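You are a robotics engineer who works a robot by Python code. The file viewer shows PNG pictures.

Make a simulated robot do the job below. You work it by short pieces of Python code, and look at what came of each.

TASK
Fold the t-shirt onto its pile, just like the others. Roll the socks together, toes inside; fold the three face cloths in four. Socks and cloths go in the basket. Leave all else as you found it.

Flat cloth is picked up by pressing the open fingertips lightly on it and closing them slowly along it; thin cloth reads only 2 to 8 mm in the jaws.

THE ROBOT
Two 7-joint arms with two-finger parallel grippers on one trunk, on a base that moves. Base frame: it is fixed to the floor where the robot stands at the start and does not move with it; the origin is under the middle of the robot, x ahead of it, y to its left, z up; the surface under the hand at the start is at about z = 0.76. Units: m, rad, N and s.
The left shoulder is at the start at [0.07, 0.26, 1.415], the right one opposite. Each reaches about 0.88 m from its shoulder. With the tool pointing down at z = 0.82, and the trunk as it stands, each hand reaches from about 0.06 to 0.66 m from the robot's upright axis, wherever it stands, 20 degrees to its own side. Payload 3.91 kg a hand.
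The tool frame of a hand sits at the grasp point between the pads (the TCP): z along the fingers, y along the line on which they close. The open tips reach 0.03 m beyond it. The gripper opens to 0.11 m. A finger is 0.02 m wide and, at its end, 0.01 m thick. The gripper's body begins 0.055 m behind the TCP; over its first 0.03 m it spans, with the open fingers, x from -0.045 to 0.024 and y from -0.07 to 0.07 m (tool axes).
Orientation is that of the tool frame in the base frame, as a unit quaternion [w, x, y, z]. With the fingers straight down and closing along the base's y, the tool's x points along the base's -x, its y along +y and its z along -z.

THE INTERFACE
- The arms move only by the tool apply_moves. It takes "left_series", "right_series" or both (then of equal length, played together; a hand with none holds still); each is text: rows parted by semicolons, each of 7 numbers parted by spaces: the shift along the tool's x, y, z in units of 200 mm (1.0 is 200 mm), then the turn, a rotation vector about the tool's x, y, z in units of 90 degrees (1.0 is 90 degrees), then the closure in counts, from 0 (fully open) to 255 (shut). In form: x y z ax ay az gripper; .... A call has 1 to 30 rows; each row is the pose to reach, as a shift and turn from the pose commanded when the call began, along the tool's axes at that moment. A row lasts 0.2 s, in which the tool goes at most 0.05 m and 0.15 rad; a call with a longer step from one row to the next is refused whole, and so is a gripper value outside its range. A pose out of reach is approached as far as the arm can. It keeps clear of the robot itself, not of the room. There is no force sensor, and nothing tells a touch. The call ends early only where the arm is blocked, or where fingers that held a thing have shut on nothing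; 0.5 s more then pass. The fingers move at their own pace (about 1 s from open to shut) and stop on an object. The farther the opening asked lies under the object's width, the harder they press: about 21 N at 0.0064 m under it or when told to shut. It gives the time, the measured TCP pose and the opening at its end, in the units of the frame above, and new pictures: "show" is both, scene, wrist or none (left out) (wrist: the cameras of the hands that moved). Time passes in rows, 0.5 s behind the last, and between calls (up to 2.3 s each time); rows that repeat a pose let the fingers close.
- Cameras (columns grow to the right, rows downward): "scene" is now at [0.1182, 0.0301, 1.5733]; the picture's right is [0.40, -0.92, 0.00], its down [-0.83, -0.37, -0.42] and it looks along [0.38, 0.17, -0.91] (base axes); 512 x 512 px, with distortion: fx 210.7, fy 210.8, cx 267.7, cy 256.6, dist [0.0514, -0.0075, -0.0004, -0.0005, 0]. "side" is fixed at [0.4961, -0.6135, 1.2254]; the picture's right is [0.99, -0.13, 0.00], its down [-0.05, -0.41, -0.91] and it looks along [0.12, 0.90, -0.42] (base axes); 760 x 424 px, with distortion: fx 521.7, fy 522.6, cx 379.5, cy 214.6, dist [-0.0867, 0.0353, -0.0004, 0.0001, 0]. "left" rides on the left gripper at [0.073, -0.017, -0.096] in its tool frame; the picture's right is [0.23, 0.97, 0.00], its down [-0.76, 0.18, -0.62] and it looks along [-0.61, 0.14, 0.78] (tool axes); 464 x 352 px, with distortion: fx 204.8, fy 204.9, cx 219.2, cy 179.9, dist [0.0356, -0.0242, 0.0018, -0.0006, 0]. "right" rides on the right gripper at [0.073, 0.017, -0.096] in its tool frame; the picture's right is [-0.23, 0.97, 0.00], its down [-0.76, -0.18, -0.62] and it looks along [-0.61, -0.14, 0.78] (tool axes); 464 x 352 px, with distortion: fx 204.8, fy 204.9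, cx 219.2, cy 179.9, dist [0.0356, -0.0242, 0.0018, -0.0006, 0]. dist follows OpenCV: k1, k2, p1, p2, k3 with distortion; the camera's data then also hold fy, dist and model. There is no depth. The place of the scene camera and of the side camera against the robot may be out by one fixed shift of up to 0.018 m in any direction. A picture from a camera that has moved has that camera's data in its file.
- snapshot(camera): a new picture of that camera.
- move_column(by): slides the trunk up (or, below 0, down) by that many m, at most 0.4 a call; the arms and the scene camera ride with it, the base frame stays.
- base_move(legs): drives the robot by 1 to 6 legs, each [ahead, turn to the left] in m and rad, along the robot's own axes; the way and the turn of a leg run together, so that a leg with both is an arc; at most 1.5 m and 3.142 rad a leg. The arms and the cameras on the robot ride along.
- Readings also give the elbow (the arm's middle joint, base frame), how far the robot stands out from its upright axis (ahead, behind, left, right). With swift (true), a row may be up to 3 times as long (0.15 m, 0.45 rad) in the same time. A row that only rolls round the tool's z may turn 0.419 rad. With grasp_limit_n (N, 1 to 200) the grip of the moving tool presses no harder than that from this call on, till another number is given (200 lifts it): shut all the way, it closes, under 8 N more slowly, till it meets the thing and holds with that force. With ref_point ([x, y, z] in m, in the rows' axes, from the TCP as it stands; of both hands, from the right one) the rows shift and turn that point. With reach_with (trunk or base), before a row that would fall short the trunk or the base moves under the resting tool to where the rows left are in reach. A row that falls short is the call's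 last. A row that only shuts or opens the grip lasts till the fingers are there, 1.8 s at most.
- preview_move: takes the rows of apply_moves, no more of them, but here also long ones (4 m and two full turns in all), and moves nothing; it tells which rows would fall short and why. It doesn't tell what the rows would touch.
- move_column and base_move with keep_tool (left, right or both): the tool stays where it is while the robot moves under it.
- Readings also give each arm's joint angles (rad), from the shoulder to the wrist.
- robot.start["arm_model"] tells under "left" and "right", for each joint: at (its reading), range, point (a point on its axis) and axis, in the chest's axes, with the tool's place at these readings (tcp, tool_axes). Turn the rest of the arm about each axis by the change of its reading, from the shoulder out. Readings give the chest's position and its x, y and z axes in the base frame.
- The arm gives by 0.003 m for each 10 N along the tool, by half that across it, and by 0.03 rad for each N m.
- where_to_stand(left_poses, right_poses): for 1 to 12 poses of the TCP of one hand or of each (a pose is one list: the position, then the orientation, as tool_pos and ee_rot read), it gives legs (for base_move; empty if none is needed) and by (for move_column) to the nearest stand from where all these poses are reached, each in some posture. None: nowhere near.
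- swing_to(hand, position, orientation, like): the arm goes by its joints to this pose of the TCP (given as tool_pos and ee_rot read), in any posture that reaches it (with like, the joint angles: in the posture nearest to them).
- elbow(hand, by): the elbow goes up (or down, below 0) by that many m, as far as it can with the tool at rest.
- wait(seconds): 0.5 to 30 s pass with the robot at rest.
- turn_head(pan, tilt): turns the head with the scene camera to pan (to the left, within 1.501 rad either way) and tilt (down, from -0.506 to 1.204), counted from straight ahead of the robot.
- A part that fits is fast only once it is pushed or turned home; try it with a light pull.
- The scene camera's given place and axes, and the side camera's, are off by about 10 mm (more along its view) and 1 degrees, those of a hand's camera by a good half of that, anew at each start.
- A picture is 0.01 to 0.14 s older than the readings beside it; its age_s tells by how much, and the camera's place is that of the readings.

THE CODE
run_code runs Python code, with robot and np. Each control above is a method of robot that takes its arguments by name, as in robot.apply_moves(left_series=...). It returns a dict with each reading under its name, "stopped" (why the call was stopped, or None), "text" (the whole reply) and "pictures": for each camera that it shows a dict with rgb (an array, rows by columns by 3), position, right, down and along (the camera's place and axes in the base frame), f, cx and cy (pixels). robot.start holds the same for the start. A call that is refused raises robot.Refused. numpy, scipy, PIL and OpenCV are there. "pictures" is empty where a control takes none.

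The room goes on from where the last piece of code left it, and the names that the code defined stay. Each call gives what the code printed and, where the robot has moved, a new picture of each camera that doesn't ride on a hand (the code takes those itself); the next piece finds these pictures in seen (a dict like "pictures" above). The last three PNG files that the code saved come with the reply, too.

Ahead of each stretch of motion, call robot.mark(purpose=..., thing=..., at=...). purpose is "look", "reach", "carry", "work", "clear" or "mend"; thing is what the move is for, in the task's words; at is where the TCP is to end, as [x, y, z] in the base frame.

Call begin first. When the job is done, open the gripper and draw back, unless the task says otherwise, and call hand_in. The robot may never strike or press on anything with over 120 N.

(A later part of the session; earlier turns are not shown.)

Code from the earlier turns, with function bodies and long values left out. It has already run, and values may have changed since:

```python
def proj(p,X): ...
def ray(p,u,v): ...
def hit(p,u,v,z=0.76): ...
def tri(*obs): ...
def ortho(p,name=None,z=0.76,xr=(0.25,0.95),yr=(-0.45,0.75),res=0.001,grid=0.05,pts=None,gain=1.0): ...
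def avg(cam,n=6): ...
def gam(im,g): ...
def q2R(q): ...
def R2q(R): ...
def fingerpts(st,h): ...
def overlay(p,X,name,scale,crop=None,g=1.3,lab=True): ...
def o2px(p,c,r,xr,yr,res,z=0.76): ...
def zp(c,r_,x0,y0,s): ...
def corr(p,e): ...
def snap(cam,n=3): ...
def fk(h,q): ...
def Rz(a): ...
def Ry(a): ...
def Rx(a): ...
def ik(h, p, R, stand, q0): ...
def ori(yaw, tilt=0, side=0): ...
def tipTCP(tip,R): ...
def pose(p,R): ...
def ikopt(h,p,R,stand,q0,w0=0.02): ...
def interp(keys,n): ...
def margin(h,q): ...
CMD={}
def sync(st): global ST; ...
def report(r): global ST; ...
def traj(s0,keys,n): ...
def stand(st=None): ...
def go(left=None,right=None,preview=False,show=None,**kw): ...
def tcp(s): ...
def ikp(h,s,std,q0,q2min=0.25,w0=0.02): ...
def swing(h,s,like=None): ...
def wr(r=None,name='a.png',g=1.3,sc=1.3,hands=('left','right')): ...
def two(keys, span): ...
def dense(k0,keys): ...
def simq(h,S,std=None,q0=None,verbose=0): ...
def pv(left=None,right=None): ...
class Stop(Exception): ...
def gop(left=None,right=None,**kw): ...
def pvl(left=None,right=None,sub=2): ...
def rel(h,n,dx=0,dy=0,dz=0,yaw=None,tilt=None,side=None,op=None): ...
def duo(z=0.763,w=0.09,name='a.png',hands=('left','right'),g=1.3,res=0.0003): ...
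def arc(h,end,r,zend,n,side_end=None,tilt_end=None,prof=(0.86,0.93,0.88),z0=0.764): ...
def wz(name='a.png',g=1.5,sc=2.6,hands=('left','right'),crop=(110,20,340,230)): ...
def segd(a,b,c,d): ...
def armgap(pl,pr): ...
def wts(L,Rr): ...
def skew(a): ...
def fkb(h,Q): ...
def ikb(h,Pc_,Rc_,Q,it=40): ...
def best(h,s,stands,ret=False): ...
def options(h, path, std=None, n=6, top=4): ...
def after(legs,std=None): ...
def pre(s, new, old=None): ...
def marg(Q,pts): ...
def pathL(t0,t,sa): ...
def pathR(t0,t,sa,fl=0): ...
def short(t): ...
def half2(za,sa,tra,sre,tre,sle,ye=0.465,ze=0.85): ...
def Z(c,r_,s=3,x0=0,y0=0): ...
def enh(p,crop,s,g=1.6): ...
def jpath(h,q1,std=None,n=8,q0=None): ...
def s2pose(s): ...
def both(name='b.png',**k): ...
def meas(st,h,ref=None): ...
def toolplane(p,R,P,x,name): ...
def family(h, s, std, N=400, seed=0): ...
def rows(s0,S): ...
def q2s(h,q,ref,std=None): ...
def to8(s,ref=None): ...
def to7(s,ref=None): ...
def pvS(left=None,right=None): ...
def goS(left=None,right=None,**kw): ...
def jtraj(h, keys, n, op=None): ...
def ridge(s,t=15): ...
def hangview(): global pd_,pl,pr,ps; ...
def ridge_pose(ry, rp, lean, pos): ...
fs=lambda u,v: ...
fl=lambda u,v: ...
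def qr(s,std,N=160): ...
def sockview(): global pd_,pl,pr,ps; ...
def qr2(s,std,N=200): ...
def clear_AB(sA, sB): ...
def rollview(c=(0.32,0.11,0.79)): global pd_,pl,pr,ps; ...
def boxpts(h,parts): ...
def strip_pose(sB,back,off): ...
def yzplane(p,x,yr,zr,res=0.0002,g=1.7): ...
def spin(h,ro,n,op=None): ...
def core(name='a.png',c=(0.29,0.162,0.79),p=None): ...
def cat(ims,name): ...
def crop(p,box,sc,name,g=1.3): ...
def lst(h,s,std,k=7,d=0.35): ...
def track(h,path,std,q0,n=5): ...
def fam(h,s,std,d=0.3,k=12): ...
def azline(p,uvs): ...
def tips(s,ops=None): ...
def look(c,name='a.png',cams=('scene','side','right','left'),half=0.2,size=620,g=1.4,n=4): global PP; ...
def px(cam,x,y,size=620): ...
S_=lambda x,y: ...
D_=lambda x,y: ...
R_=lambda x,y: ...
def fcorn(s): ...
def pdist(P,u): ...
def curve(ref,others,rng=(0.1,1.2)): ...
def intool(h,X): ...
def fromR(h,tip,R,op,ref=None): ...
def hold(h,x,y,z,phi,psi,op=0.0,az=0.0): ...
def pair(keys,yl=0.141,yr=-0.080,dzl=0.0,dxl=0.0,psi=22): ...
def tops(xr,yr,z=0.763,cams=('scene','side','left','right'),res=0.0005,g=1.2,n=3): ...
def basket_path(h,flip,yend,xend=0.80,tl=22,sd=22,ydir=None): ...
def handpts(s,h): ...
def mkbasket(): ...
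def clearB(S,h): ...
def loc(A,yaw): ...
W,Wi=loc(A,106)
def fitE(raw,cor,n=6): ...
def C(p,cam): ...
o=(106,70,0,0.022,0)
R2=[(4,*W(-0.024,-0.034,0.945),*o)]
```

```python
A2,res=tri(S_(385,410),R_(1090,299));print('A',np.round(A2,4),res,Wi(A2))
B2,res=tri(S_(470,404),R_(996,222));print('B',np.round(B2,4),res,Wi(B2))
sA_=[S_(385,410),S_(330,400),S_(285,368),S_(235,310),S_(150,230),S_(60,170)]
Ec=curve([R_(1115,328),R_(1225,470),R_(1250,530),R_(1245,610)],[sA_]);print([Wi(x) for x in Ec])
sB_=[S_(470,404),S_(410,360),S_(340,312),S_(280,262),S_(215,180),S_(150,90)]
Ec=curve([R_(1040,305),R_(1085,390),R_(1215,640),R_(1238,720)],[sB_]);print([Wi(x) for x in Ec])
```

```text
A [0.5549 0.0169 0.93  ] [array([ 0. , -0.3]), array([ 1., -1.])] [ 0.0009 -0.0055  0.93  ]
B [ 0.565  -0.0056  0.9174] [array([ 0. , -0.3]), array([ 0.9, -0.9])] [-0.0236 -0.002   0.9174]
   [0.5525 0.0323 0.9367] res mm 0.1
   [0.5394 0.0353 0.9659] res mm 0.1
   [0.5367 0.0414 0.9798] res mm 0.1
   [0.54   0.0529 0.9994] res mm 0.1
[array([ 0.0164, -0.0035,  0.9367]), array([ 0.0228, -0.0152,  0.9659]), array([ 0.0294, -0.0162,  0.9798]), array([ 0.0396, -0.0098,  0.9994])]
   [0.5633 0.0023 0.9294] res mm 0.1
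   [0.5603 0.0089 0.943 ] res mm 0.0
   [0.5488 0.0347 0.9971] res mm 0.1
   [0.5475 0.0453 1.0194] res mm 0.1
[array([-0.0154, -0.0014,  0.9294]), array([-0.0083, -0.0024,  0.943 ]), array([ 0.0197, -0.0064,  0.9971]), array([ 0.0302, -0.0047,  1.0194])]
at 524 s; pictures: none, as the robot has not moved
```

```python
robot.mark(purpose='reach',thing='pink face cloth',at=tcp([*W(0.02,-0.01,0.927),*o]))
R2=[(3,*W(0.001,-0.033,0.947),*o),(6,*W(0.006,-0.022,0.955),*o),(9,*W(0.011,-0.011,0.965),*o)]
r=gop(None,R2);robot.wait(seconds=1)
look(W(0.01,-0.005,0.96),half=0.06,size=760,n=2,cams=('scene','right'))
```

```text
t 525.6 stopped: None base [0.0355, -0.0188, 0.061] chest z 1.3793
  left tip [  0.5497   0.0901   1.1298 -24.5497  41.9292   0.       0.0029 172.439 ] err mm [-0.3  0.1 -0.2] q [ 1.85  0.38 -2.02  2.27 -0.94 -0.72 -0.18] elb [0.432, 0.38, 1.465]
  right tip [  0.546    0.0257   0.9655 105.9624  70.0812   0.       0.0215   0.178 ] err mm [-0.7  0.6  0.5] q [ 1.02  0.39 -1.53  1.18 -0.59  0.69  0.59] elb [0.435, -0.374, 1.191]
scene box (232, 262, 292, 322) scale 12.667
right box (128, 50, 302, 224) scale 4.368
at 527 s; pictures: scene, side, a.png
```

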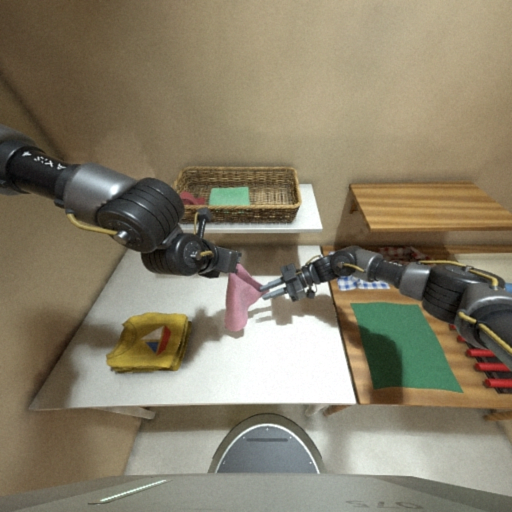

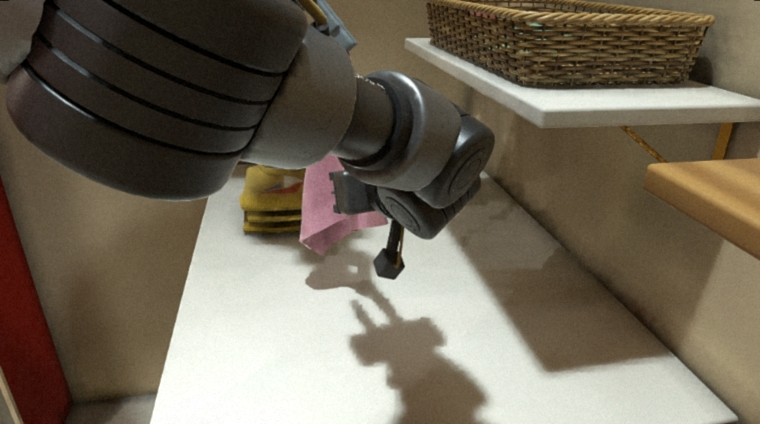

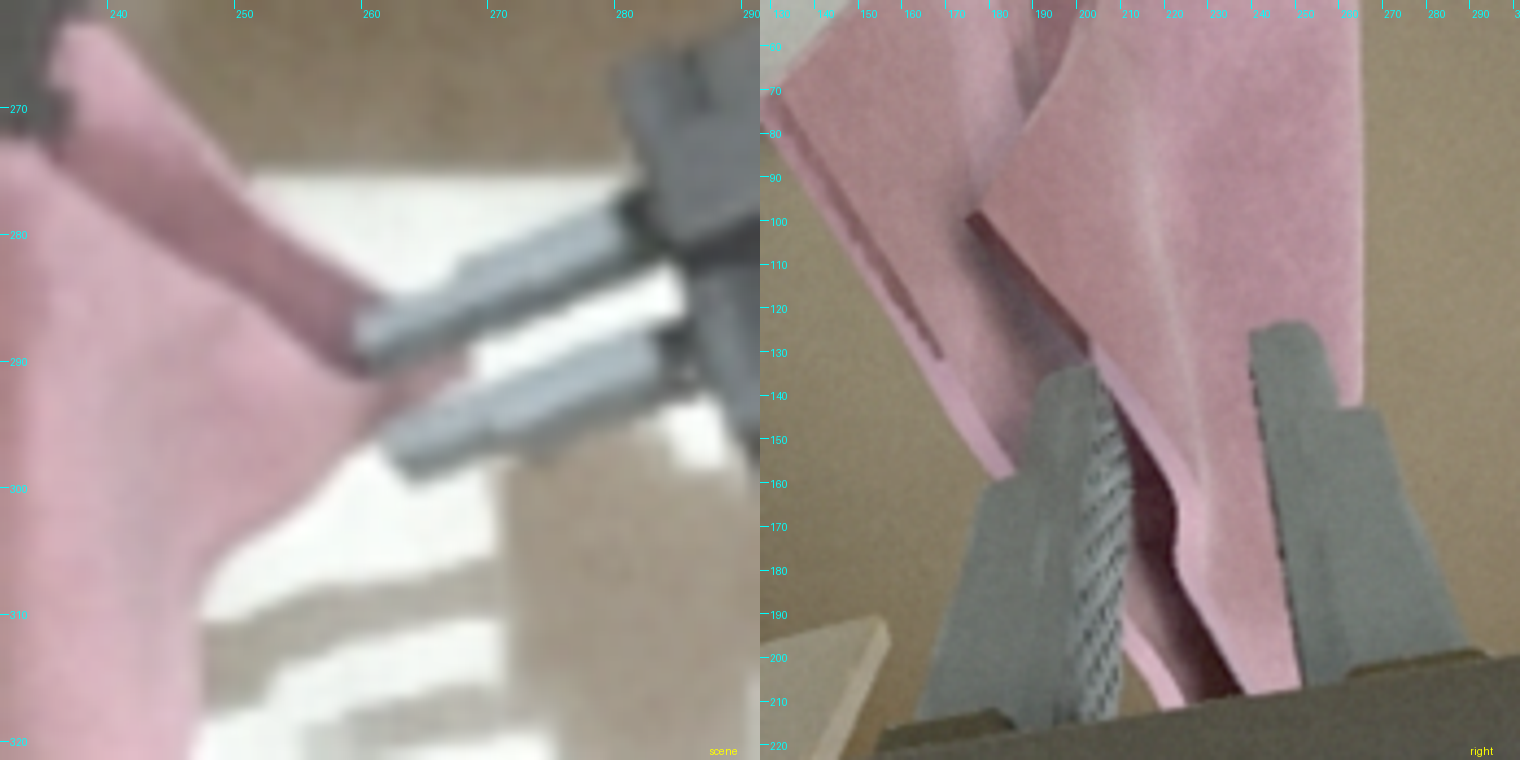

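```python
R2=[(2,*W(0.016,-0.008,0.975),*o),(5,*W(0.036,-0.006,0.972),*o)]
r=gop(None,R2)
look(W(0.02,0.0,0.96),half=0.06,size=760,n=2,cams=('scene','right'))
```

```text
t 528.3 stopped: None base [0.0355, -0.0188, 0.061] chest z 1.3804
  left tip [  0.5497   0.09     1.1298 -24.5497  41.9292   0.       0.0029 172.439 ] err mm [-0.3 -0.  -0.2] q [ 1.84  0.38 -2.02  2.27 -0.94 -0.72 -0.18] elb [0.432, 0.38, 1.465]
  right tip [  0.5441   0.0508   0.9719 105.9624  70.0812   0.       0.0215   0.178 ] err mm [-0.5  0.3 -0.1] q [ 1.03  0.35 -1.55  1.19 -0.55  0.66  0.64] elb [0.44, -0.359, 1.193]
scene box (228, 261, 288, 321) scale 12.667
right box (111, 31, 309, 229) scale 3.838
at 531 s; pictures: scene, side, a.png
```

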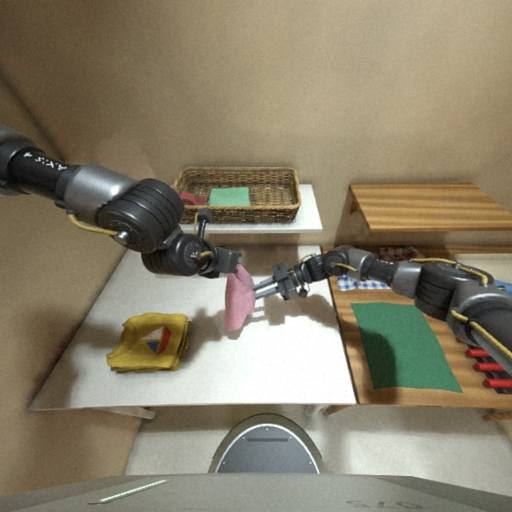

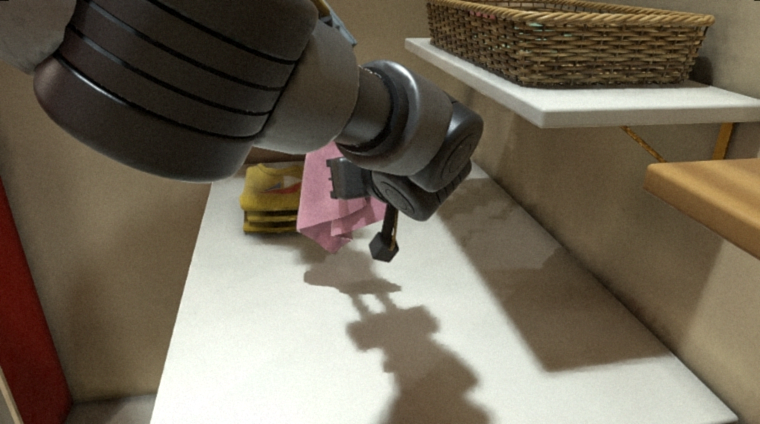

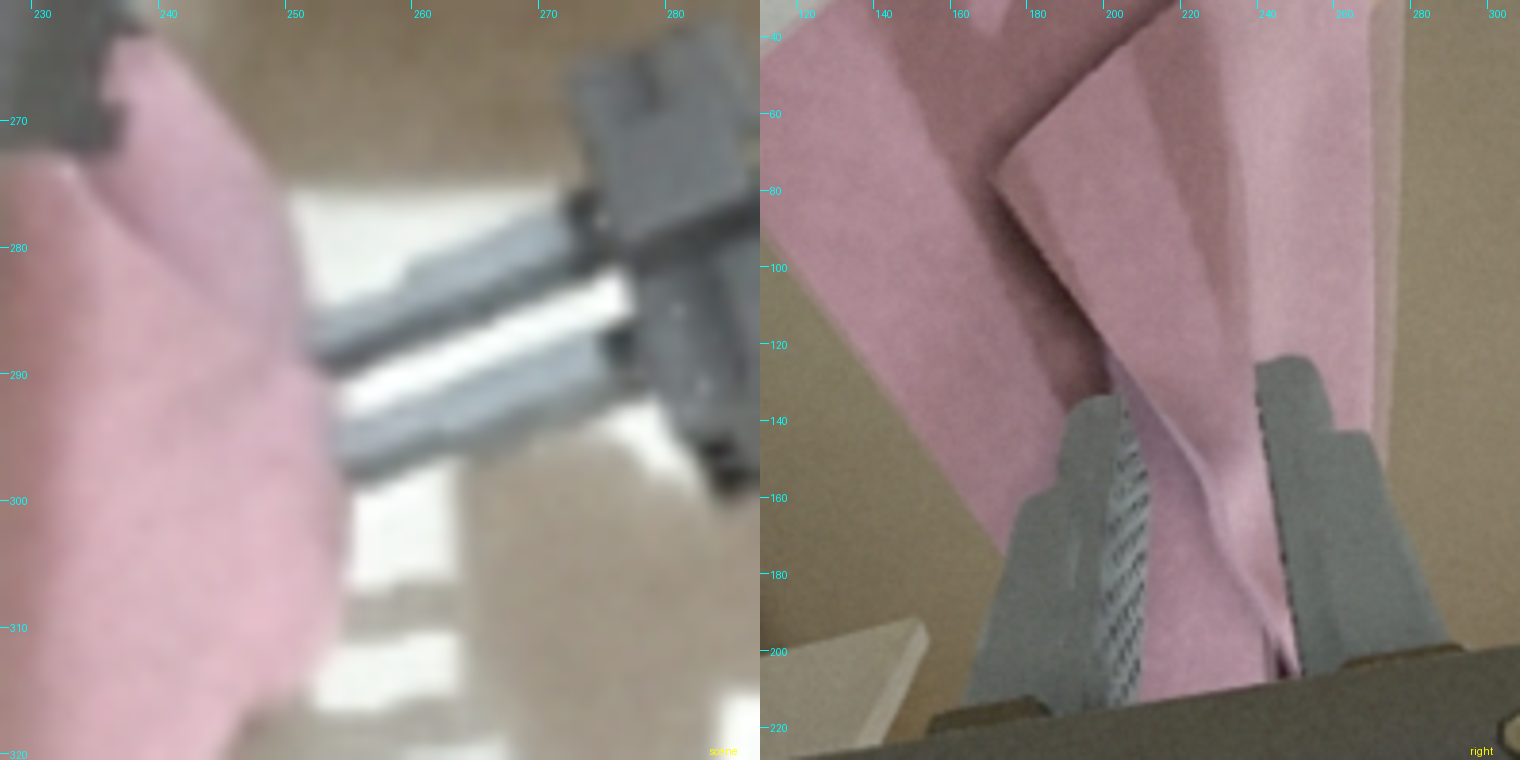

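```python
L=[(3,0.55,0.09,1.13,-25,44,0,0,172),(13,0.55,0.09,1.135,-25,78,0,0,166)]
R2=[(3,*W(0.0,-0.025,0.968),*o),(6,0.533,-0.035,0.96,100,70,0,0.024,0),(13,0.52,-0.075,0.955,86,70,0,0.024,0)]
print(pv(L,R2));S=traj(CMD['left'],L,13);simq('left',S,verbose=3);print(np.round(s2pose(S[-1])[1].T,2))
```

```text
every row is in reach
l 3 [ 1.83  0.4  -2.02  2.29 -0.92 -0.78 -0.21] 0.0 elb [0.43 0.39 1.46] wr [0.41 0.15 1.29]
l 6 [ 1.73  0.46 -2.01  2.33 -0.83 -1.   -0.31] 0.0 elb [0.43 0.41 1.43] wr [0.39 0.16 1.27]
l 9 [ 0.9   0.71 -1.41  2.35  0.05 -1.18 -1.78] 0.0 elb [0.32 0.48 1.19] wr [0.37 0.17 1.22]
l 12 [ 0.47  0.6  -1.14  2.33  0.52 -0.93 -2.49] 0.0 elb [0.24 0.44 1.09] wr [0.36 0.18 1.19]
l 13 [ 0.45  0.6  -1.14  2.32  0.55 -0.88 -2.52] 0.0 elb [0.23 0.44 1.09] wr [0.35 0.18 1.18]
[[ 0.29  0.13  0.95]
 [-0.36 -0.9   0.24]
 [ 0.89 -0.41 -0.21]]
at 532 s; pictures: scene, side
```

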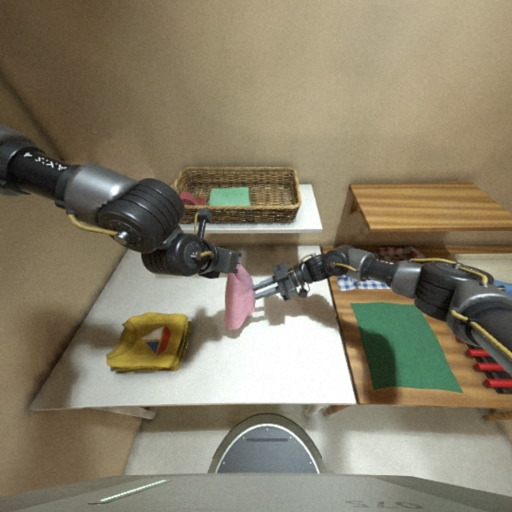

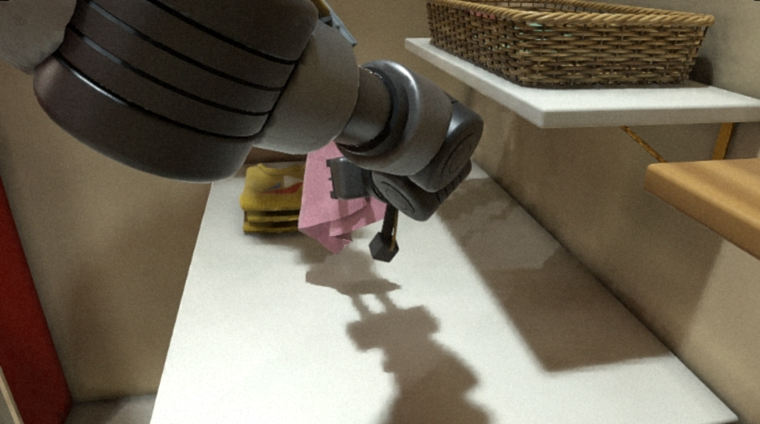

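```python
for tgt in [(0.56,0.09,1.135,-40,75,0,0,166),(0.57,0.07,1.135,-35,72,0,0,166),(0.55,0.09,1.135,-50,78,0,0,166),(0.58,0.07,1.135,-40,78,0,0,166)]:
    L=[(12,*tgt)];S=traj(CMD['left'],L,12);print(tgt);Q=simq('left',S,verbose=4);print(clearB(S,'left').min())
    S2=traj(S[-1],[(12,*hold('left',0.52,0.141,1.04,52,22))],12);simq('left',S2,q0=Q[-1],verbose=4)
```

```text
(0.56, 0.09, 1.135, -40, 75, 0, 0, 166)
l 4 [ 1.67  0.56 -1.95  2.31 -0.68 -0.92 -0.6 ] 0.0 elb [0.41 0.44 1.4 ] wr [0.4  0.18 1.27]
l 8 [ 1.2   0.81 -1.72  2.29  0.05 -0.85 -1.6 ] 0.0 elb [0.34 0.51 1.27] wr [0.39 0.21 1.22]
l 12 [ 1.04  0.84 -1.68  2.24  0.3  -0.64 -1.86] 0.0 elb [0.31 0.52 1.24] wr [0.4  0.23 1.19]
0.11765252770258879
l 4 [ 1.02  0.85 -1.69  2.27  0.26 -0.76 -1.35] 0.0 elb [0.3  0.52 1.23] wr [0.38 0.23 1.18]
l 8 [ 1.    0.86 -1.72  2.29  0.18 -0.92 -0.55] 0.0 elb [0.3  0.52 1.23] wr [0.37 0.22 1.17]
l 12 [ 1.02  0.85 -1.75  2.29  0.1  -1.   -0.02] 0.0 elb [0.3  0.52 1.23] wr [0.36 0.22 1.17]
(0.57, 0.07, 1.135, -35, 72, 0, 0, 166)
l 4 [ 1.71  0.5  -1.97  2.3  -0.75 -0.92 -0.46] 0.0 elb [0.42 0.42 1.42] wr [0.4  0.16 1.27]
l 8 [ 1.28  0.72 -1.76  2.28 -0.05 -0.99 -1.43] 0.0 elb [0.37 0.49 1.29] wr [0.4  0.18 1.23]
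l 12 [ 1.08  0.74 -1.69  2.24  0.3  -0.84 -1.83] 0.0 elb [0.34 0.49 1.23] wr [0.4  0.19 1.2 ]
0.10998971562518695
l 4 [ 1.05  0.78 -1.7   2.27  0.25 -0.9  -1.31] 0.0 elb [0.32 0.5  1.23] wr [0.38 0.2  1.19]
l 8 [ 1.03  0.83 -1.73  2.29  0.17 -0.97 -0.52] 0.0 elb [0.31 0.51 1.23] wr [0.37 0.21 1.18]
l 12 [ 1.03  0.85 -1.76  2.29  0.1  -1.   -0.02] 0.0 elb [0.3  0.52 1.23] wr [0.36 0.22 1.17]
(0.55, 0.09, 1.135, -50, 78, 0, 0, 166)
l 4 [ 1.62  0.62 -1.92  2.31 -0.59 -0.9  -0.78] 0.0 elb [0.4  0.46 1.39] wr [0.4  0.18 1.26]
l 8 [ 1.2   0.86 -1.73  2.26  0.07 -0.64 -1.67] 0.0 elb [0.32 0.52 1.28] wr [0.4  0.23 1.21]
l 12 [ 1.08  0.9  -1.72  2.17  0.25 -0.35 -1.83] 0.0 elb [0.3  0.53 1.25] wr [0.41 0.25 1.18]
0.12431586206568809
l 4 [ 1.04  0.9  -1.72  2.23  0.23 -0.56 -1.35] 0.0 elb [0.29 0.53 1.25] wr [0.39 0.25 1.18]
l 8 [ 1.01  0.88 -1.73  2.28  0.18 -0.85 -0.57] 0.0 elb [0.29 0.53 1.24] wr [0.37 0.23 1.17]
l 12 [ 1.02  0.85 -1.75  2.29  0.1  -1.   -0.02] 0.0 elb [0.3  0.52 1.23] wr [0.36 0.22 1.17]
(0.58, 0.07, 1.135, -40, 78, 0, 0, 166)
l 4 [ 1.66  0.55 -1.94  2.29 -0.65 -0.93 -0.63] 0.0 elb [0.41 0.44 1.4 ] wr [0.41 0.17 1.26]
l 8 [ 1.19  0.76 -1.74  2.24  0.14 -0.84 -1.67] 0.0 elb [0.35 0.5  1.27] wr [0.41 0.2  1.21]
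l 12 [ 1.05  0.77 -1.71  2.16  0.38 -0.6  -1.9 ] 0.0 elb [0.33 0.5  1.23] wr [0.42 0.21 1.18]
0.10008344942179699
l 4 [ 1.02  0.8  -1.7   2.22  0.32 -0.74 -1.39] 0.0 elb [0.31 0.51 1.23] wr [0.39 0.21 1.18]
l 8 [ 1.    0.84 -1.72  2.27  0.21 -0.91 -0.58] 0.0 elb [0.3  0.52 1.23] wr [0.37 0.22 1.17]
l 12 [ 1.02  0.85 -1.75  2.29  0.1  -1.   -0.02] 0.0 elb [0.3  0.52 1.23] wr [0.36 0.22 1.17]
at 532 s; pictures: none, as the robot has not moved
```

```python
L=[(3,0.55,0.09,1.13,-26,44,0,0,172),(14,0.56,0.09,1.135,-40,75,0,0,166)]
R2=[(3,*W(0.0,-0.025,0.968),*o),(6,0.528,-0.04,0.96,98,70,0,0.024,0),(14,0.49,-0.085,0.955,72,70,0,0.024,0)]
robot.mark(purpose='mend',thing='pink face cloth',at=tcp(R2[-1][1:]))
r=gop(L,R2);robot.wait(seconds=3)
look([0.54,0.05,0.98],half=0.17,size=760,n=2,cams=('scene','side','right'))
```

```text
t 535.6 stopped: None base [0.0355, -0.0188, 0.061] chest z 1.3802
  left tip [  0.5599   0.0905   1.1352 -39.8686  75.1221   0.       0.0029 166.0665] err mm [-0.1  0.5  0.2] q [ 1.03  0.84 -1.66  2.24  0.29 -0.64 -1.87] elb [0.306, 0.519, 1.236]
  right tip [ 0.4895 -0.0844  0.9556 72.1397 69.7989  0.      0.0245 -0.2027] err mm [-0.5  0.6  0.6] q [ 0.57  0.85 -1.35  1.86 -0.11  0.06  0.74] elb [0.29, -0.531, 1.156]
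scene box (201, 239, 307, 345) scale 7.17
side box (219, 41, 471, 293) scale 3.016
right box (108, 24, 352, 268) scale 3.115
at 542 s; pictures: scene, side, a.png, b.png
```

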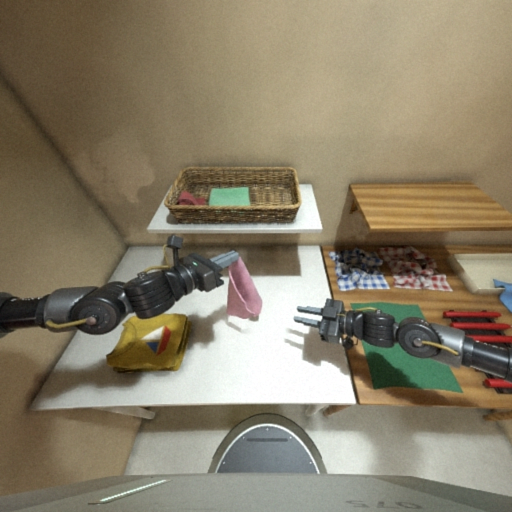

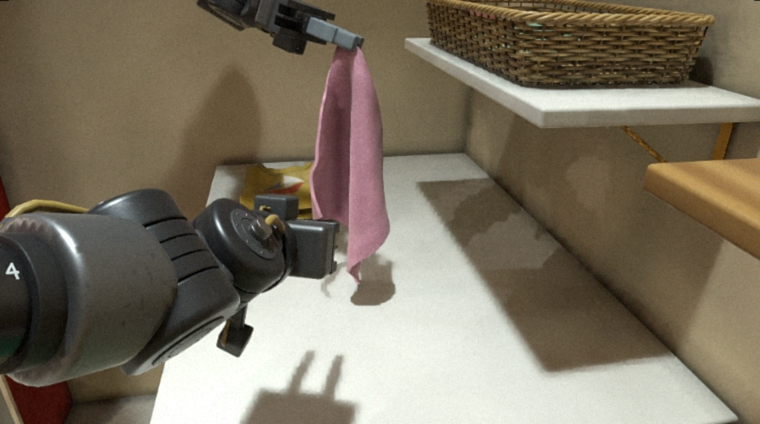

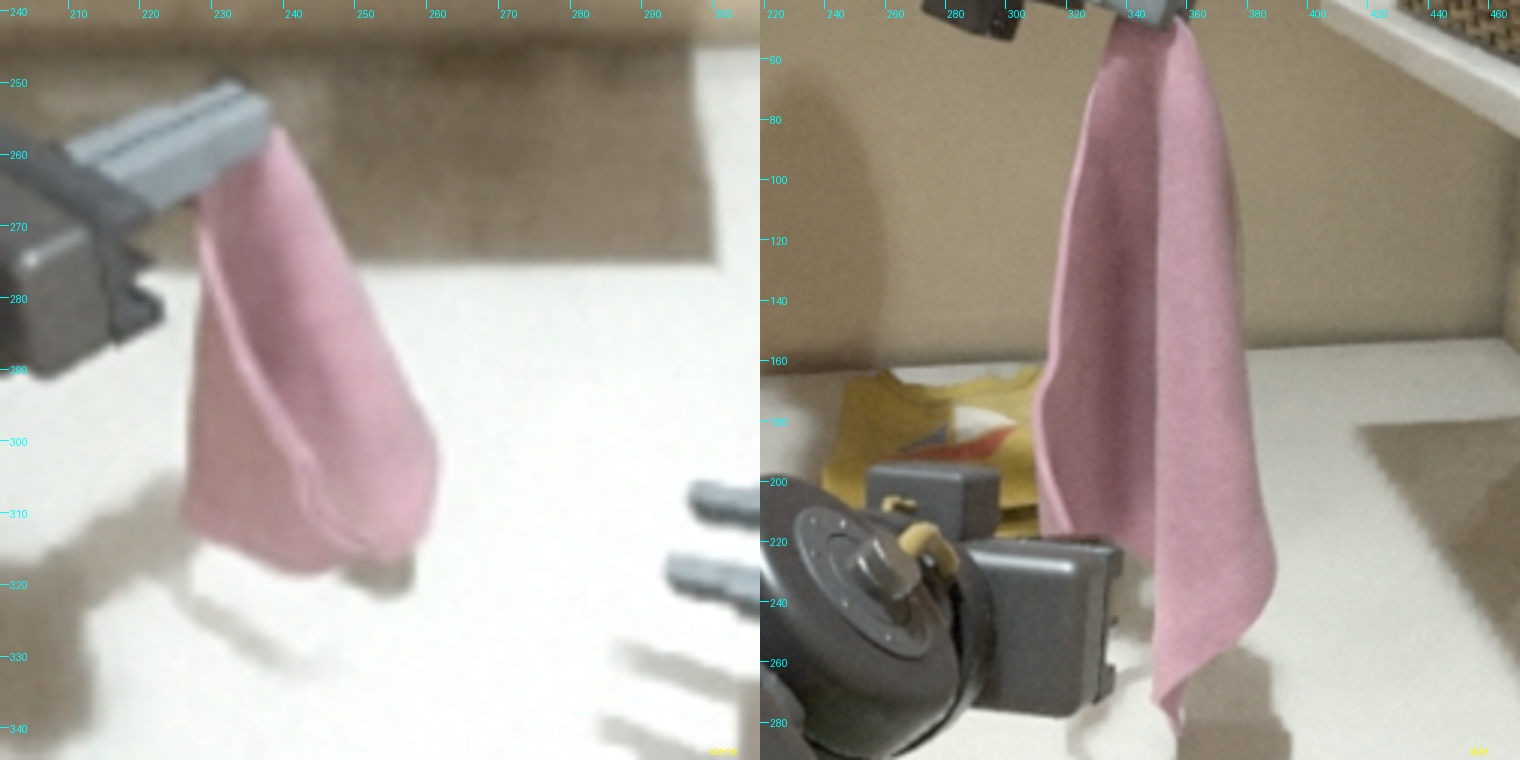

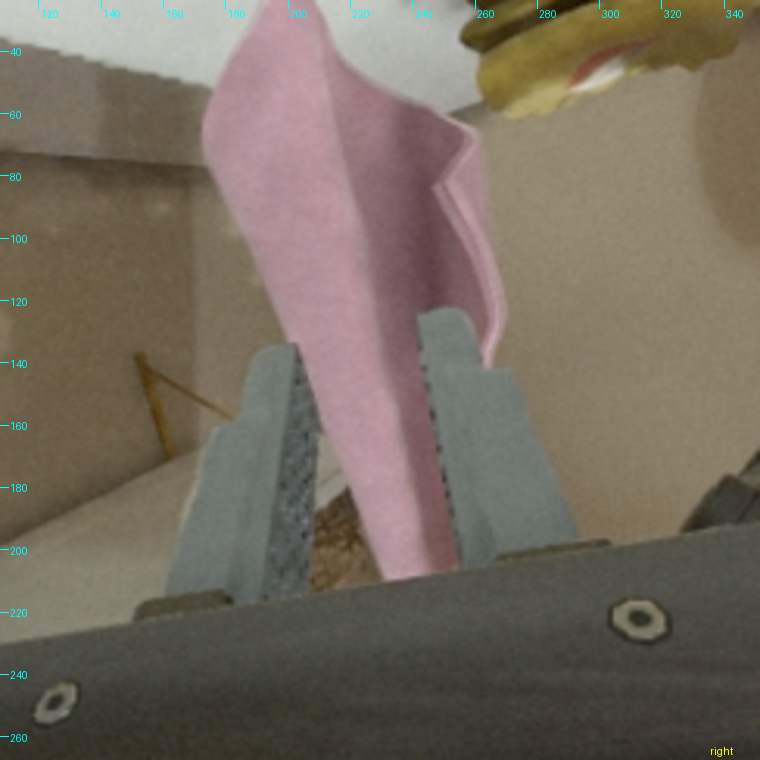

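```python
look([0.505,0.06,0.93],half=0.07,size=760,n=4,cams=('scene','side','right','left'))
```

```text
scene box (220, 279, 280, 339) scale 12.667
side box (270, 149, 370, 249) scale 7.6
right box (196, 48, 304, 156) scale 7.037
left box (142, 217, 238, 313) scale 7.917
at 542 s; pictures: a.png, b.png
```

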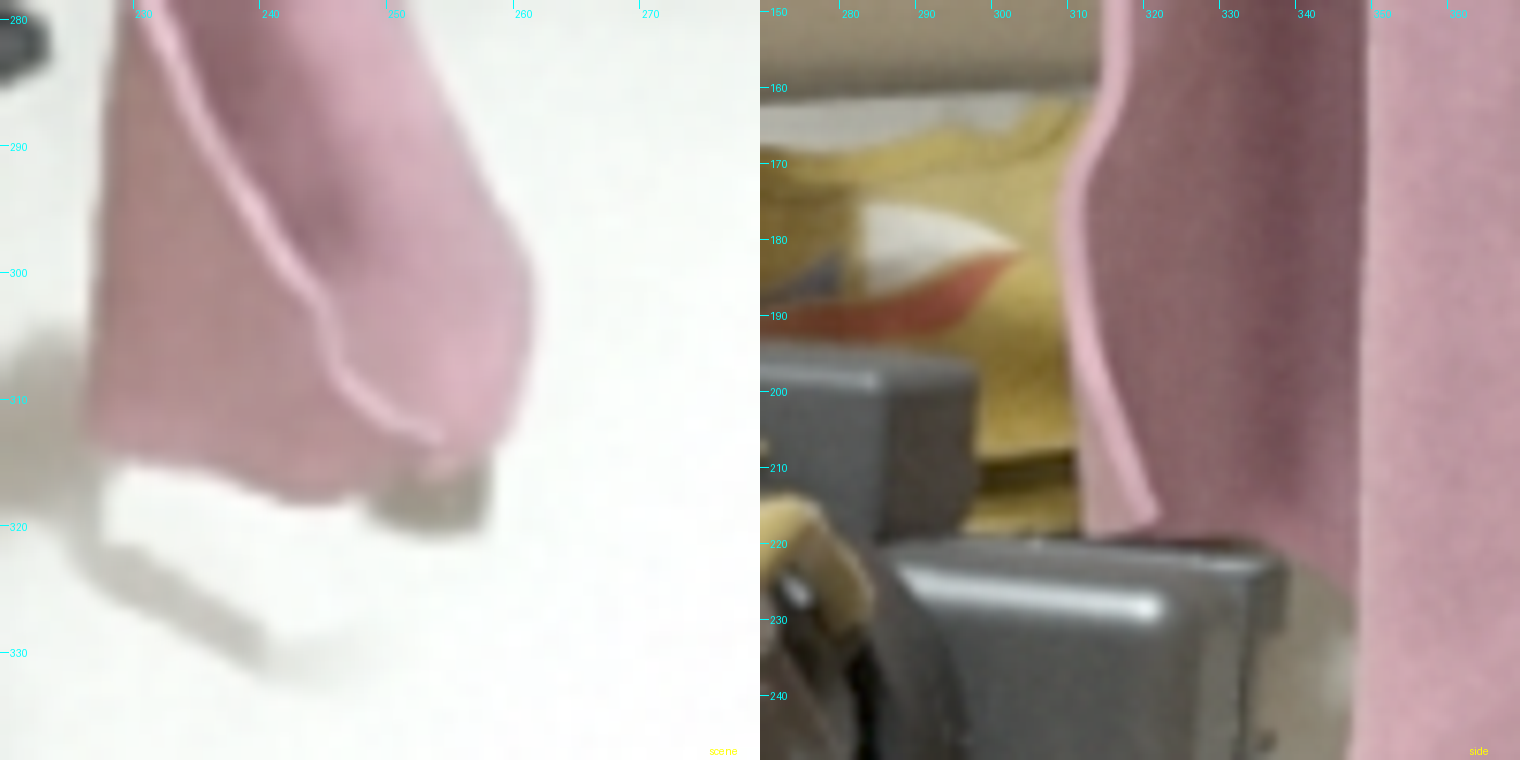

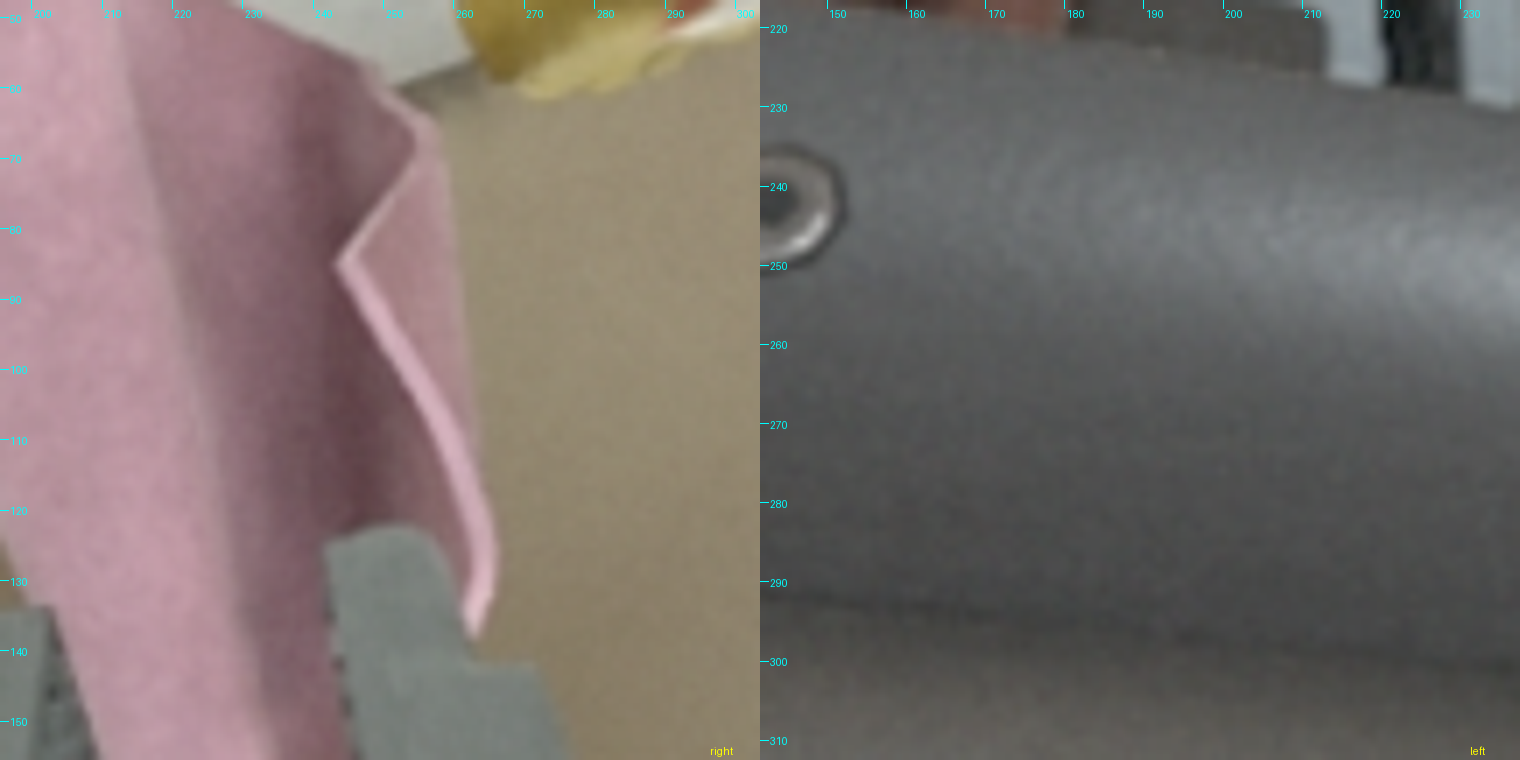

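```python
A,res=tri(S_(444,440),D_(1153,520),R_(340,263));print('A',np.round(A,4),res)
print('A sr',tri(S_(444,440),R_(340,263))[0],'A sd',tri(S_(444,440),D_(1153,520))[0])
sA_=[S_(444,440),S_(390,420),S_(340,378),S_(320,315),S_(265,230),S_(205,125),S_(150,10)]
EA=curve([D_(1125,455),D_(1100,390),D_(1078,300),D_(1073,200),D_(1110,100)],[sA_])
print('lower');EA2=curve([S_(365,495),S_(300,505),S_(200,475),S_(90,445)],[[R_(340,263),R_(380,200),R_(420,145),R_(440,125)]])
```

```text
A [0.505  0.0481 0.9085] [array([ 0.1, -0.5]), array([0.4, 0.1]), array([ 1.5, -0.8])]
A sr [0.5054 0.0482 0.9082] A sd [0.5041 0.0486 0.9082]
   [0.5    0.0535 0.9197] res mm 0.1
   [0.4961 0.0575 0.9312] res mm 0.0
   [0.4929 0.063  0.9469] res mm 0.1
   [0.4929 0.0706 0.9635] res mm 0.0
   [0.5005 0.0754 0.9808] res mm 0.1
lower
   [0.4949 0.0695 0.8917] res mm 0.1
   [0.4936 0.0872 0.8864] res mm 1.4
   [0.5023 0.1158 0.883 ] res mm 0.0
   [0.5113 0.148  0.8791] res mm 0.1
at 542 s; pictures: none, as the robot has not moved
```

```python
W,Wi=loc(A,102);o=(102,70,0,0.034,0)
R2=[(6,*W(-0.03,-0.003,0.918),99,70,0,0.034,0),(10,*W(0.020,-0.004,0.904),*o)]
print(pv(None,R2));S=traj(CMD['right'],R2,10);simq('right',S,verbose=5)
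robot.mark(purpose='reach',thing='pink face cloth',at=tcp(S[-1]))
r=gop(None,R2)
look(A,half=0.06,size=760,n=1,cams=('scene','right'))
```

```text
every row is in reach
r 5 [ 0.83  0.53 -1.49  1.39 -0.42  0.47  0.62] 0.0 elb [ 0.39 -0.42  1.15] wr [ 0.53 -0.2   1.  ]
r 10 [ 0.86  0.34 -1.55  1.21 -0.44  0.53  0.58] 0.0 elb [ 0.4  -0.36  1.14] wr [ 0.54 -0.14  0.98]
t 544.6 stopped: None base [0.0355, -0.0188, 0.061] chest z 1.3802
  left tip [  0.5598   0.0905   1.1353 -39.7144  75.0967   0.       0.0029 166.0799] err mm [-0.2  0.5  0.3] q [ 1.03  0.84 -1.66  2.24  0.29 -0.64 -1.87] elb [0.306, 0.518, 1.236]
  right tip [  0.4962   0.0673   0.9046 102.0788  70.0701   0.       0.0335  -0.2084] err mm [-0.7  0.4  0.6] q [ 0.85  0.34 -1.52  1.21 -0.47  0.52  0.56] elb [0.403, -0.356, 1.14]
scene box (224, 282, 284, 342) scale 12.667
right box (120, 58, 316, 254) scale 3.878
at 545 s; pictures: scene, side, a.png
```

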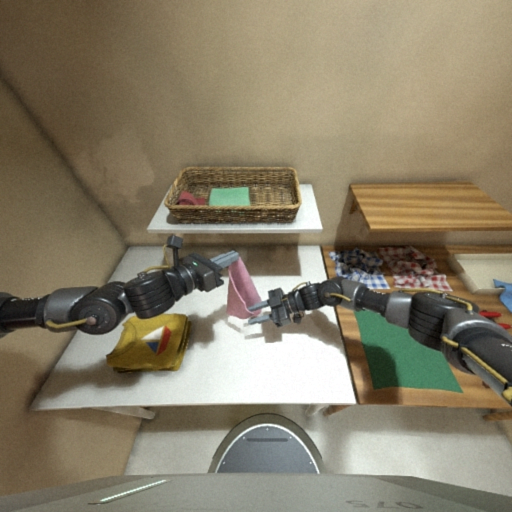

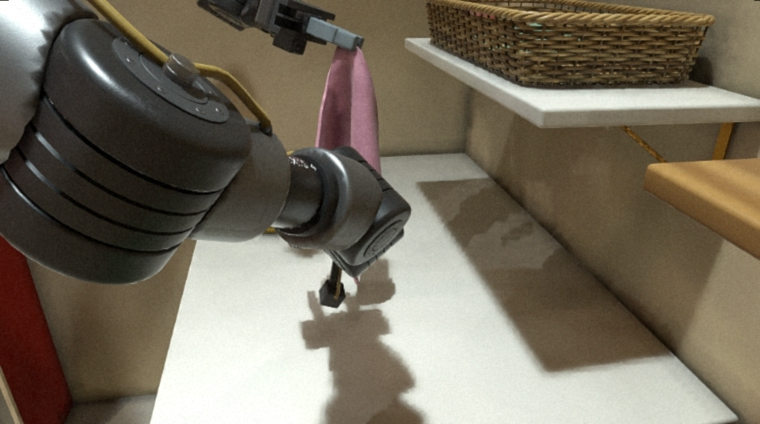

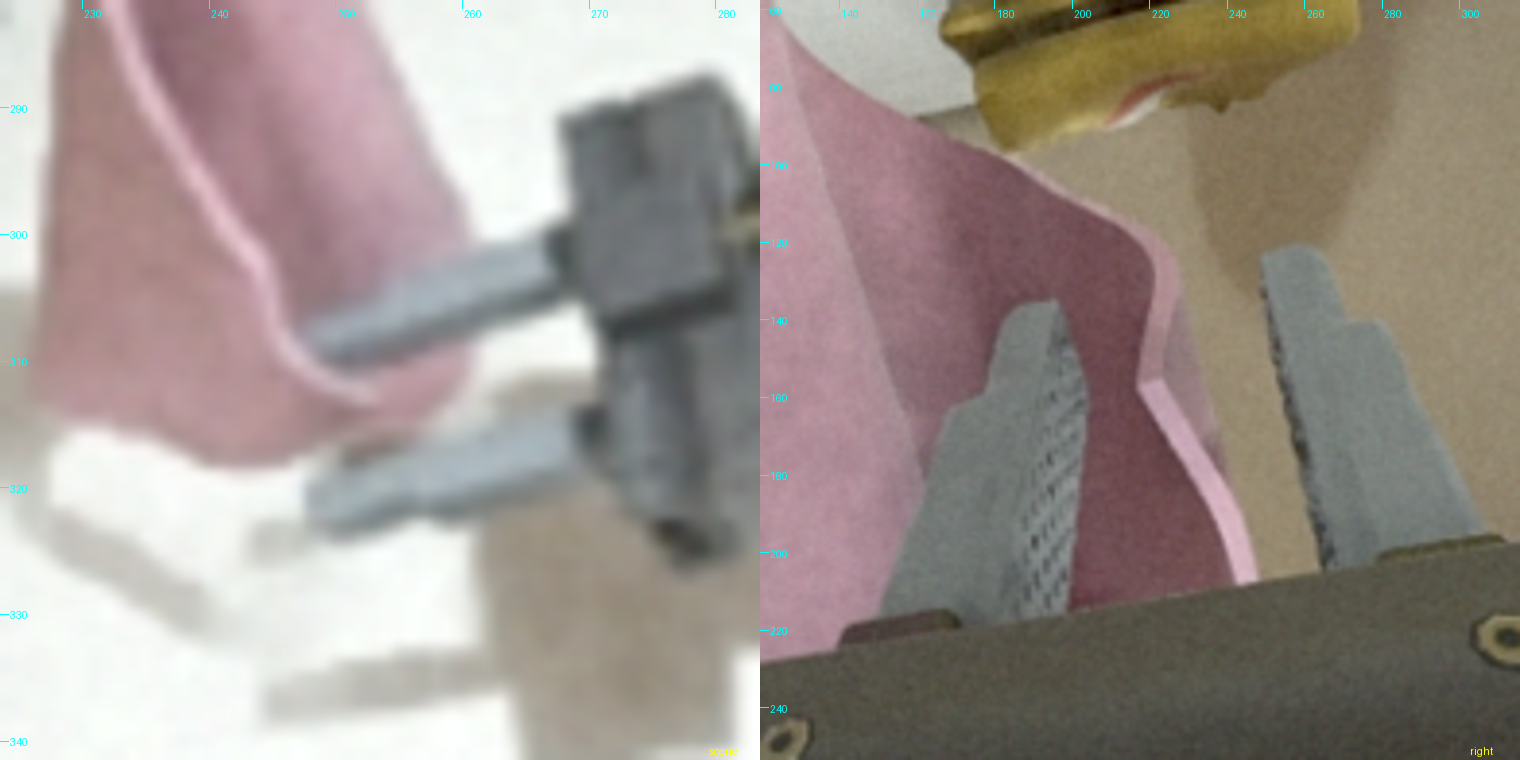

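```python
A2,res=tri(S_(378,397),R_(1147,385));print(np.round(A2,4),res,'in tool',intool('right',A2))
```

```text
[0.504  0.0526 0.9095] [array([ 0., -0.]), array([ 0.1, -0. ])] in tool [ 0.0001 -0.004  -0.0164]
at 545 s; pictures: none, as the robot has not moved
```

```python
R2=[(2,*W(0.0235,-0.002,0.9055),102,70,0,0.024,0),(6,*W(0.0235,-0.001,0.9055),102,70,0,0.0,0),(7,*W(0.0235,-0.001,0.9055),102,70,0,0.0,0)]
r=gop(None,R2)
wz(hands=('right',))
```

```text
t 547.2 stopped: None base [0.0355, -0.0188, 0.061] chest z 1.3802
  left tip [  0.5599   0.0905   1.1352 -39.8686  75.1221   0.       0.0029 166.0665] err mm [-0.1  0.5  0.2] q [ 1.03  0.84 -1.66  2.24  0.29 -0.64 -1.87] elb [0.306, 0.518, 1.236]
  right tip [  0.4984   0.0716   0.9055 102.0349  70.1213   0.       0.0031  -0.1645] err mm [-0.7  0.7 -0. ] q [ 0.86  0.33 -1.52  1.2  -0.47  0.53  0.57] elb [0.405, -0.351, 1.14]
at 547 s; pictures: scene, side, a.png
```

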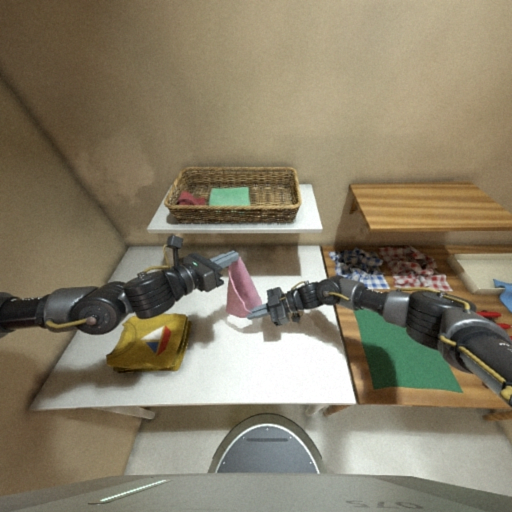

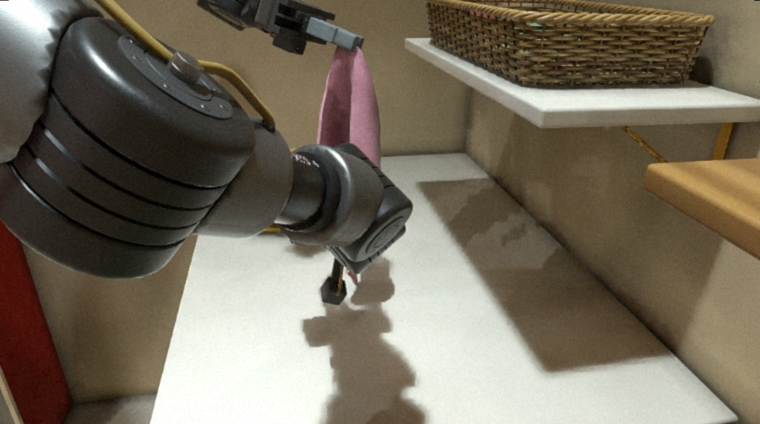

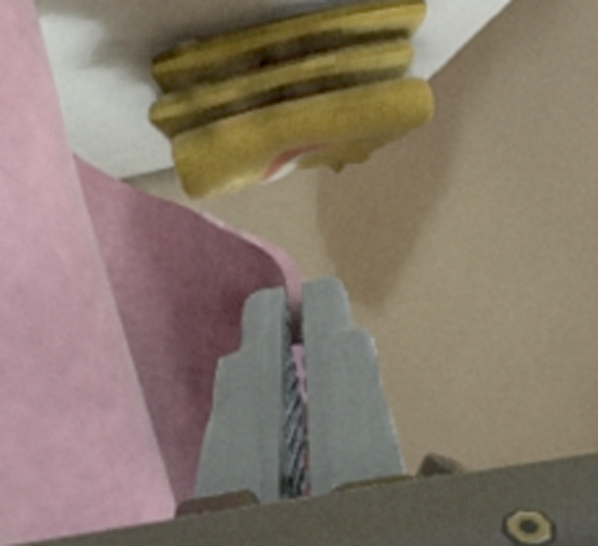

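```python
sL=hold('left',0.52,0.141,1.05,52,22);sR=hold('right',0.525,-0.079,1.05,52,22);print(sL,sR)
L=[(7,0.545,0.112,1.11,-34,66,0,0,122),(15,*sL)]
Rr=[(7,0.507,-0.02,0.955,70,62,0,0,sR[7]*0.45),(15,*sR)]
print(pv(L,Rr));SL=traj(CMD['left'],L,15);SR=traj(CMD['right'],Rr,15)
simq('left',SL,verbose=5);simq('right',SR,verbose=5)
print(np.round(np.linalg.norm(SL[:,:3]-SR[:,:3],axis=1),3));print([round(clear_AB(a,b),2) for a,b in zip(SR,SL)])
```

```text
[  0.52     0.141    1.05   -27.145   55.1918   0.       0.      73.6866] [  0.525   -0.079    1.05    27.145   55.1918   0.       0.     -73.6866]
every row is in reach
l 5 [ 1.05  0.85 -1.67  2.29  0.2  -0.79 -1.26] 0.0 elb [0.31 0.52 1.24] wr [0.38 0.23 1.2 ]
l 10 [ 1.07  0.86 -1.71  2.32  0.11 -0.94 -0.51] 0.0 elb [0.31 0.52 1.25] wr [0.37 0.22 1.19]
l 15 [ 1.07  0.85 -1.76  2.31  0.04 -1.02  0.05] 0.0 elb [0.31 0.52 1.24] wr [0.36 0.22 1.18]
r 5 [ 0.77  0.62 -1.47  1.7  -0.25  0.02  0.4 ] 0.0 elb [ 0.36 -0.46  1.15] wr [ 0.47 -0.19  1.03]
r 10 [ 0.71  0.74 -1.46  2.11 -0.02 -0.68  0.08] 0.0 elb [ 0.33 -0.5   1.16] wr [ 0.4  -0.2   1.11]
r 15 [ 0.5   0.57 -1.25  2.32  0.5  -1.3  -0.78] 0.0 elb [ 0.3  -0.45  1.09] wr [ 0.36 -0.16  1.18]
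[0.235 0.229 0.223 0.217 0.213 0.21  0.207 0.204 0.2   0.198 0.2   0.204 0.211 0.217 0.22 ]
[np.float64(0.18), np.float64(0.19), np.float64(0.2), np.float64(0.2), np.float64(0.2), np.float64(0.21), np.float64(0.21), np.float64(0.2), np.float64(0.2), np.float64(0.19), np.float64(0.19), np.float64(0.19), np.float64(0.2), np.float64(0.2), np.float64(0.2)]
at 547 s; pictures: scene, side
```

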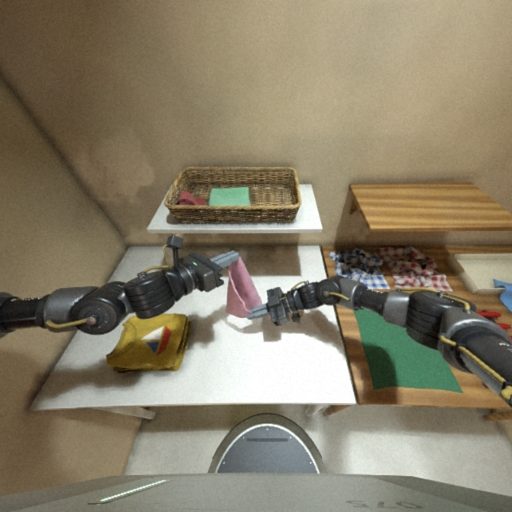

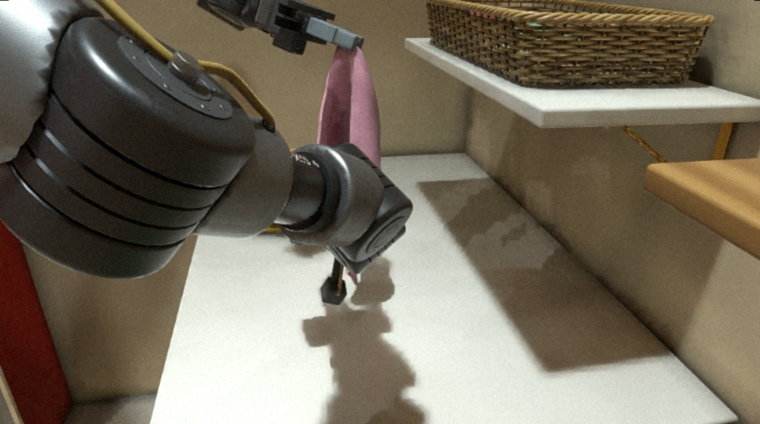

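```python
sL=hold('left',0.52,0.141,1.045,48,22);sR=hold('right',0.523,-0.081,1.045,48,25)
L=[(7,0.545,0.112,1.11,-34,64,0,0,122),(15,*sL)]
Rr=[(7,0.507,-0.025,0.955,70,60,0,0,sR[7]*0.42),(15,*sR)]
print(pv(L,Rr));SL=traj(CMD['left'],L,15);SR=traj(CMD['right'],Rr,15)
QL=simq('left',SL,verbose=15);QR=simq('right',SR,verbose=5)
L2,R2=pair([(3,0.505,1.012,47),(6,0.540,0.985,45),(10,0.595,0.940,41),(16,0.655,0.875,32),(22,0.58,0.82,30),(28,0.51,0.777,30)])
simq('left',traj(SL[-1],L2,28),q0=QL[-1],verbose=7);simq('right',traj(SR[-1],R2,28),q0=QR[-1],verbose=4);
```

```text
step too long left [0.011 0.152]
l 15 [ 1.2   0.83 -1.82  2.3  -0.18 -0.99  0.34] 0.0 elb [0.33 0.52 1.27] wr [0.37 0.22 1.18]
r 5 [ 0.77  0.62 -1.46  1.72 -0.28 -0.02  0.47] 0.0 elb [ 0.36 -0.46  1.15] wr [ 0.47 -0.19  1.04]
r 10 [ 0.76  0.75 -1.45  2.11 -0.13 -0.67  0.24] 0.0 elb [ 0.34 -0.5   1.17] wr [ 0.4  -0.2   1.11]
r 15 [ 0.95  0.7  -1.51  2.31 -0.4  -1.2   0.43] 0.0 elb [ 0.39 -0.48  1.2 ] wr [ 0.37 -0.17  1.18]
l 7 [ 1.1   0.77 -1.81  2.05 -0.13 -0.81  0.28] 0.0 elb [0.33 0.5  1.24] wr [0.41 0.22 1.12]
l 14 [ 1.13  0.56 -1.79  1.51 -0.34 -0.41  0.44] 0.0 elb [0.38 0.44 1.23] wr [0.53 0.22 1.06]
l 21 [ 1.01  0.55 -1.83  1.48 -0.26 -0.4   0.41] 0.0 elb [0.36 0.43 1.19] wr [0.49 0.22 1.  ]
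l 28 [ 0.86  0.59 -1.9   1.57 -0.04 -0.51  0.28] 0.0 elb [0.32 0.44 1.16] wr [0.41 0.22 0.95]
r 4 [ 0.65  0.66 -1.39  2.25  0.04 -1.24 -0.15] 0.0 elb [ 0.33 -0.47  1.13] wr [ 0.36 -0.16  1.14]
r 8 [ 0.73  0.63 -1.33  2.01 -0.33 -1.03  0.18] 0.0 elb [ 0.35 -0.46  1.14] wr [ 0.43 -0.16  1.11]
r 12 [ 0.78  0.55 -1.29  1.72 -0.46 -0.8   0.24] 0.0 elb [ 0.37 -0.43  1.15] wr [ 0.5  -0.16  1.08]
r 16 [ 0.81  0.46 -1.27  1.45 -0.54 -0.62  0.25] 0.0 elb [ 0.39 -0.4   1.14] wr [ 0.55 -0.16  1.05]
r 20 [ 0.73  0.48 -1.32  1.49 -0.45 -0.65  0.22] 0.0 elb [ 0.37 -0.41  1.12] wr [ 0.51 -0.16  1.01]
r 24 [ 0.62  0.51 -1.39  1.57 -0.28 -0.7   0.14] 0.0 elb [ 0.33 -0.42  1.1 ] wr [ 0.45 -0.16  0.98]
r 28 [ 0.54  0.52 -1.45  1.6  -0.12 -0.72  0.06] 0.0 elb [ 0.31 -0.43  1.09] wr [ 0.41 -0.16  0.95]
at 547 s; pictures: none, as the robot has not moved
```

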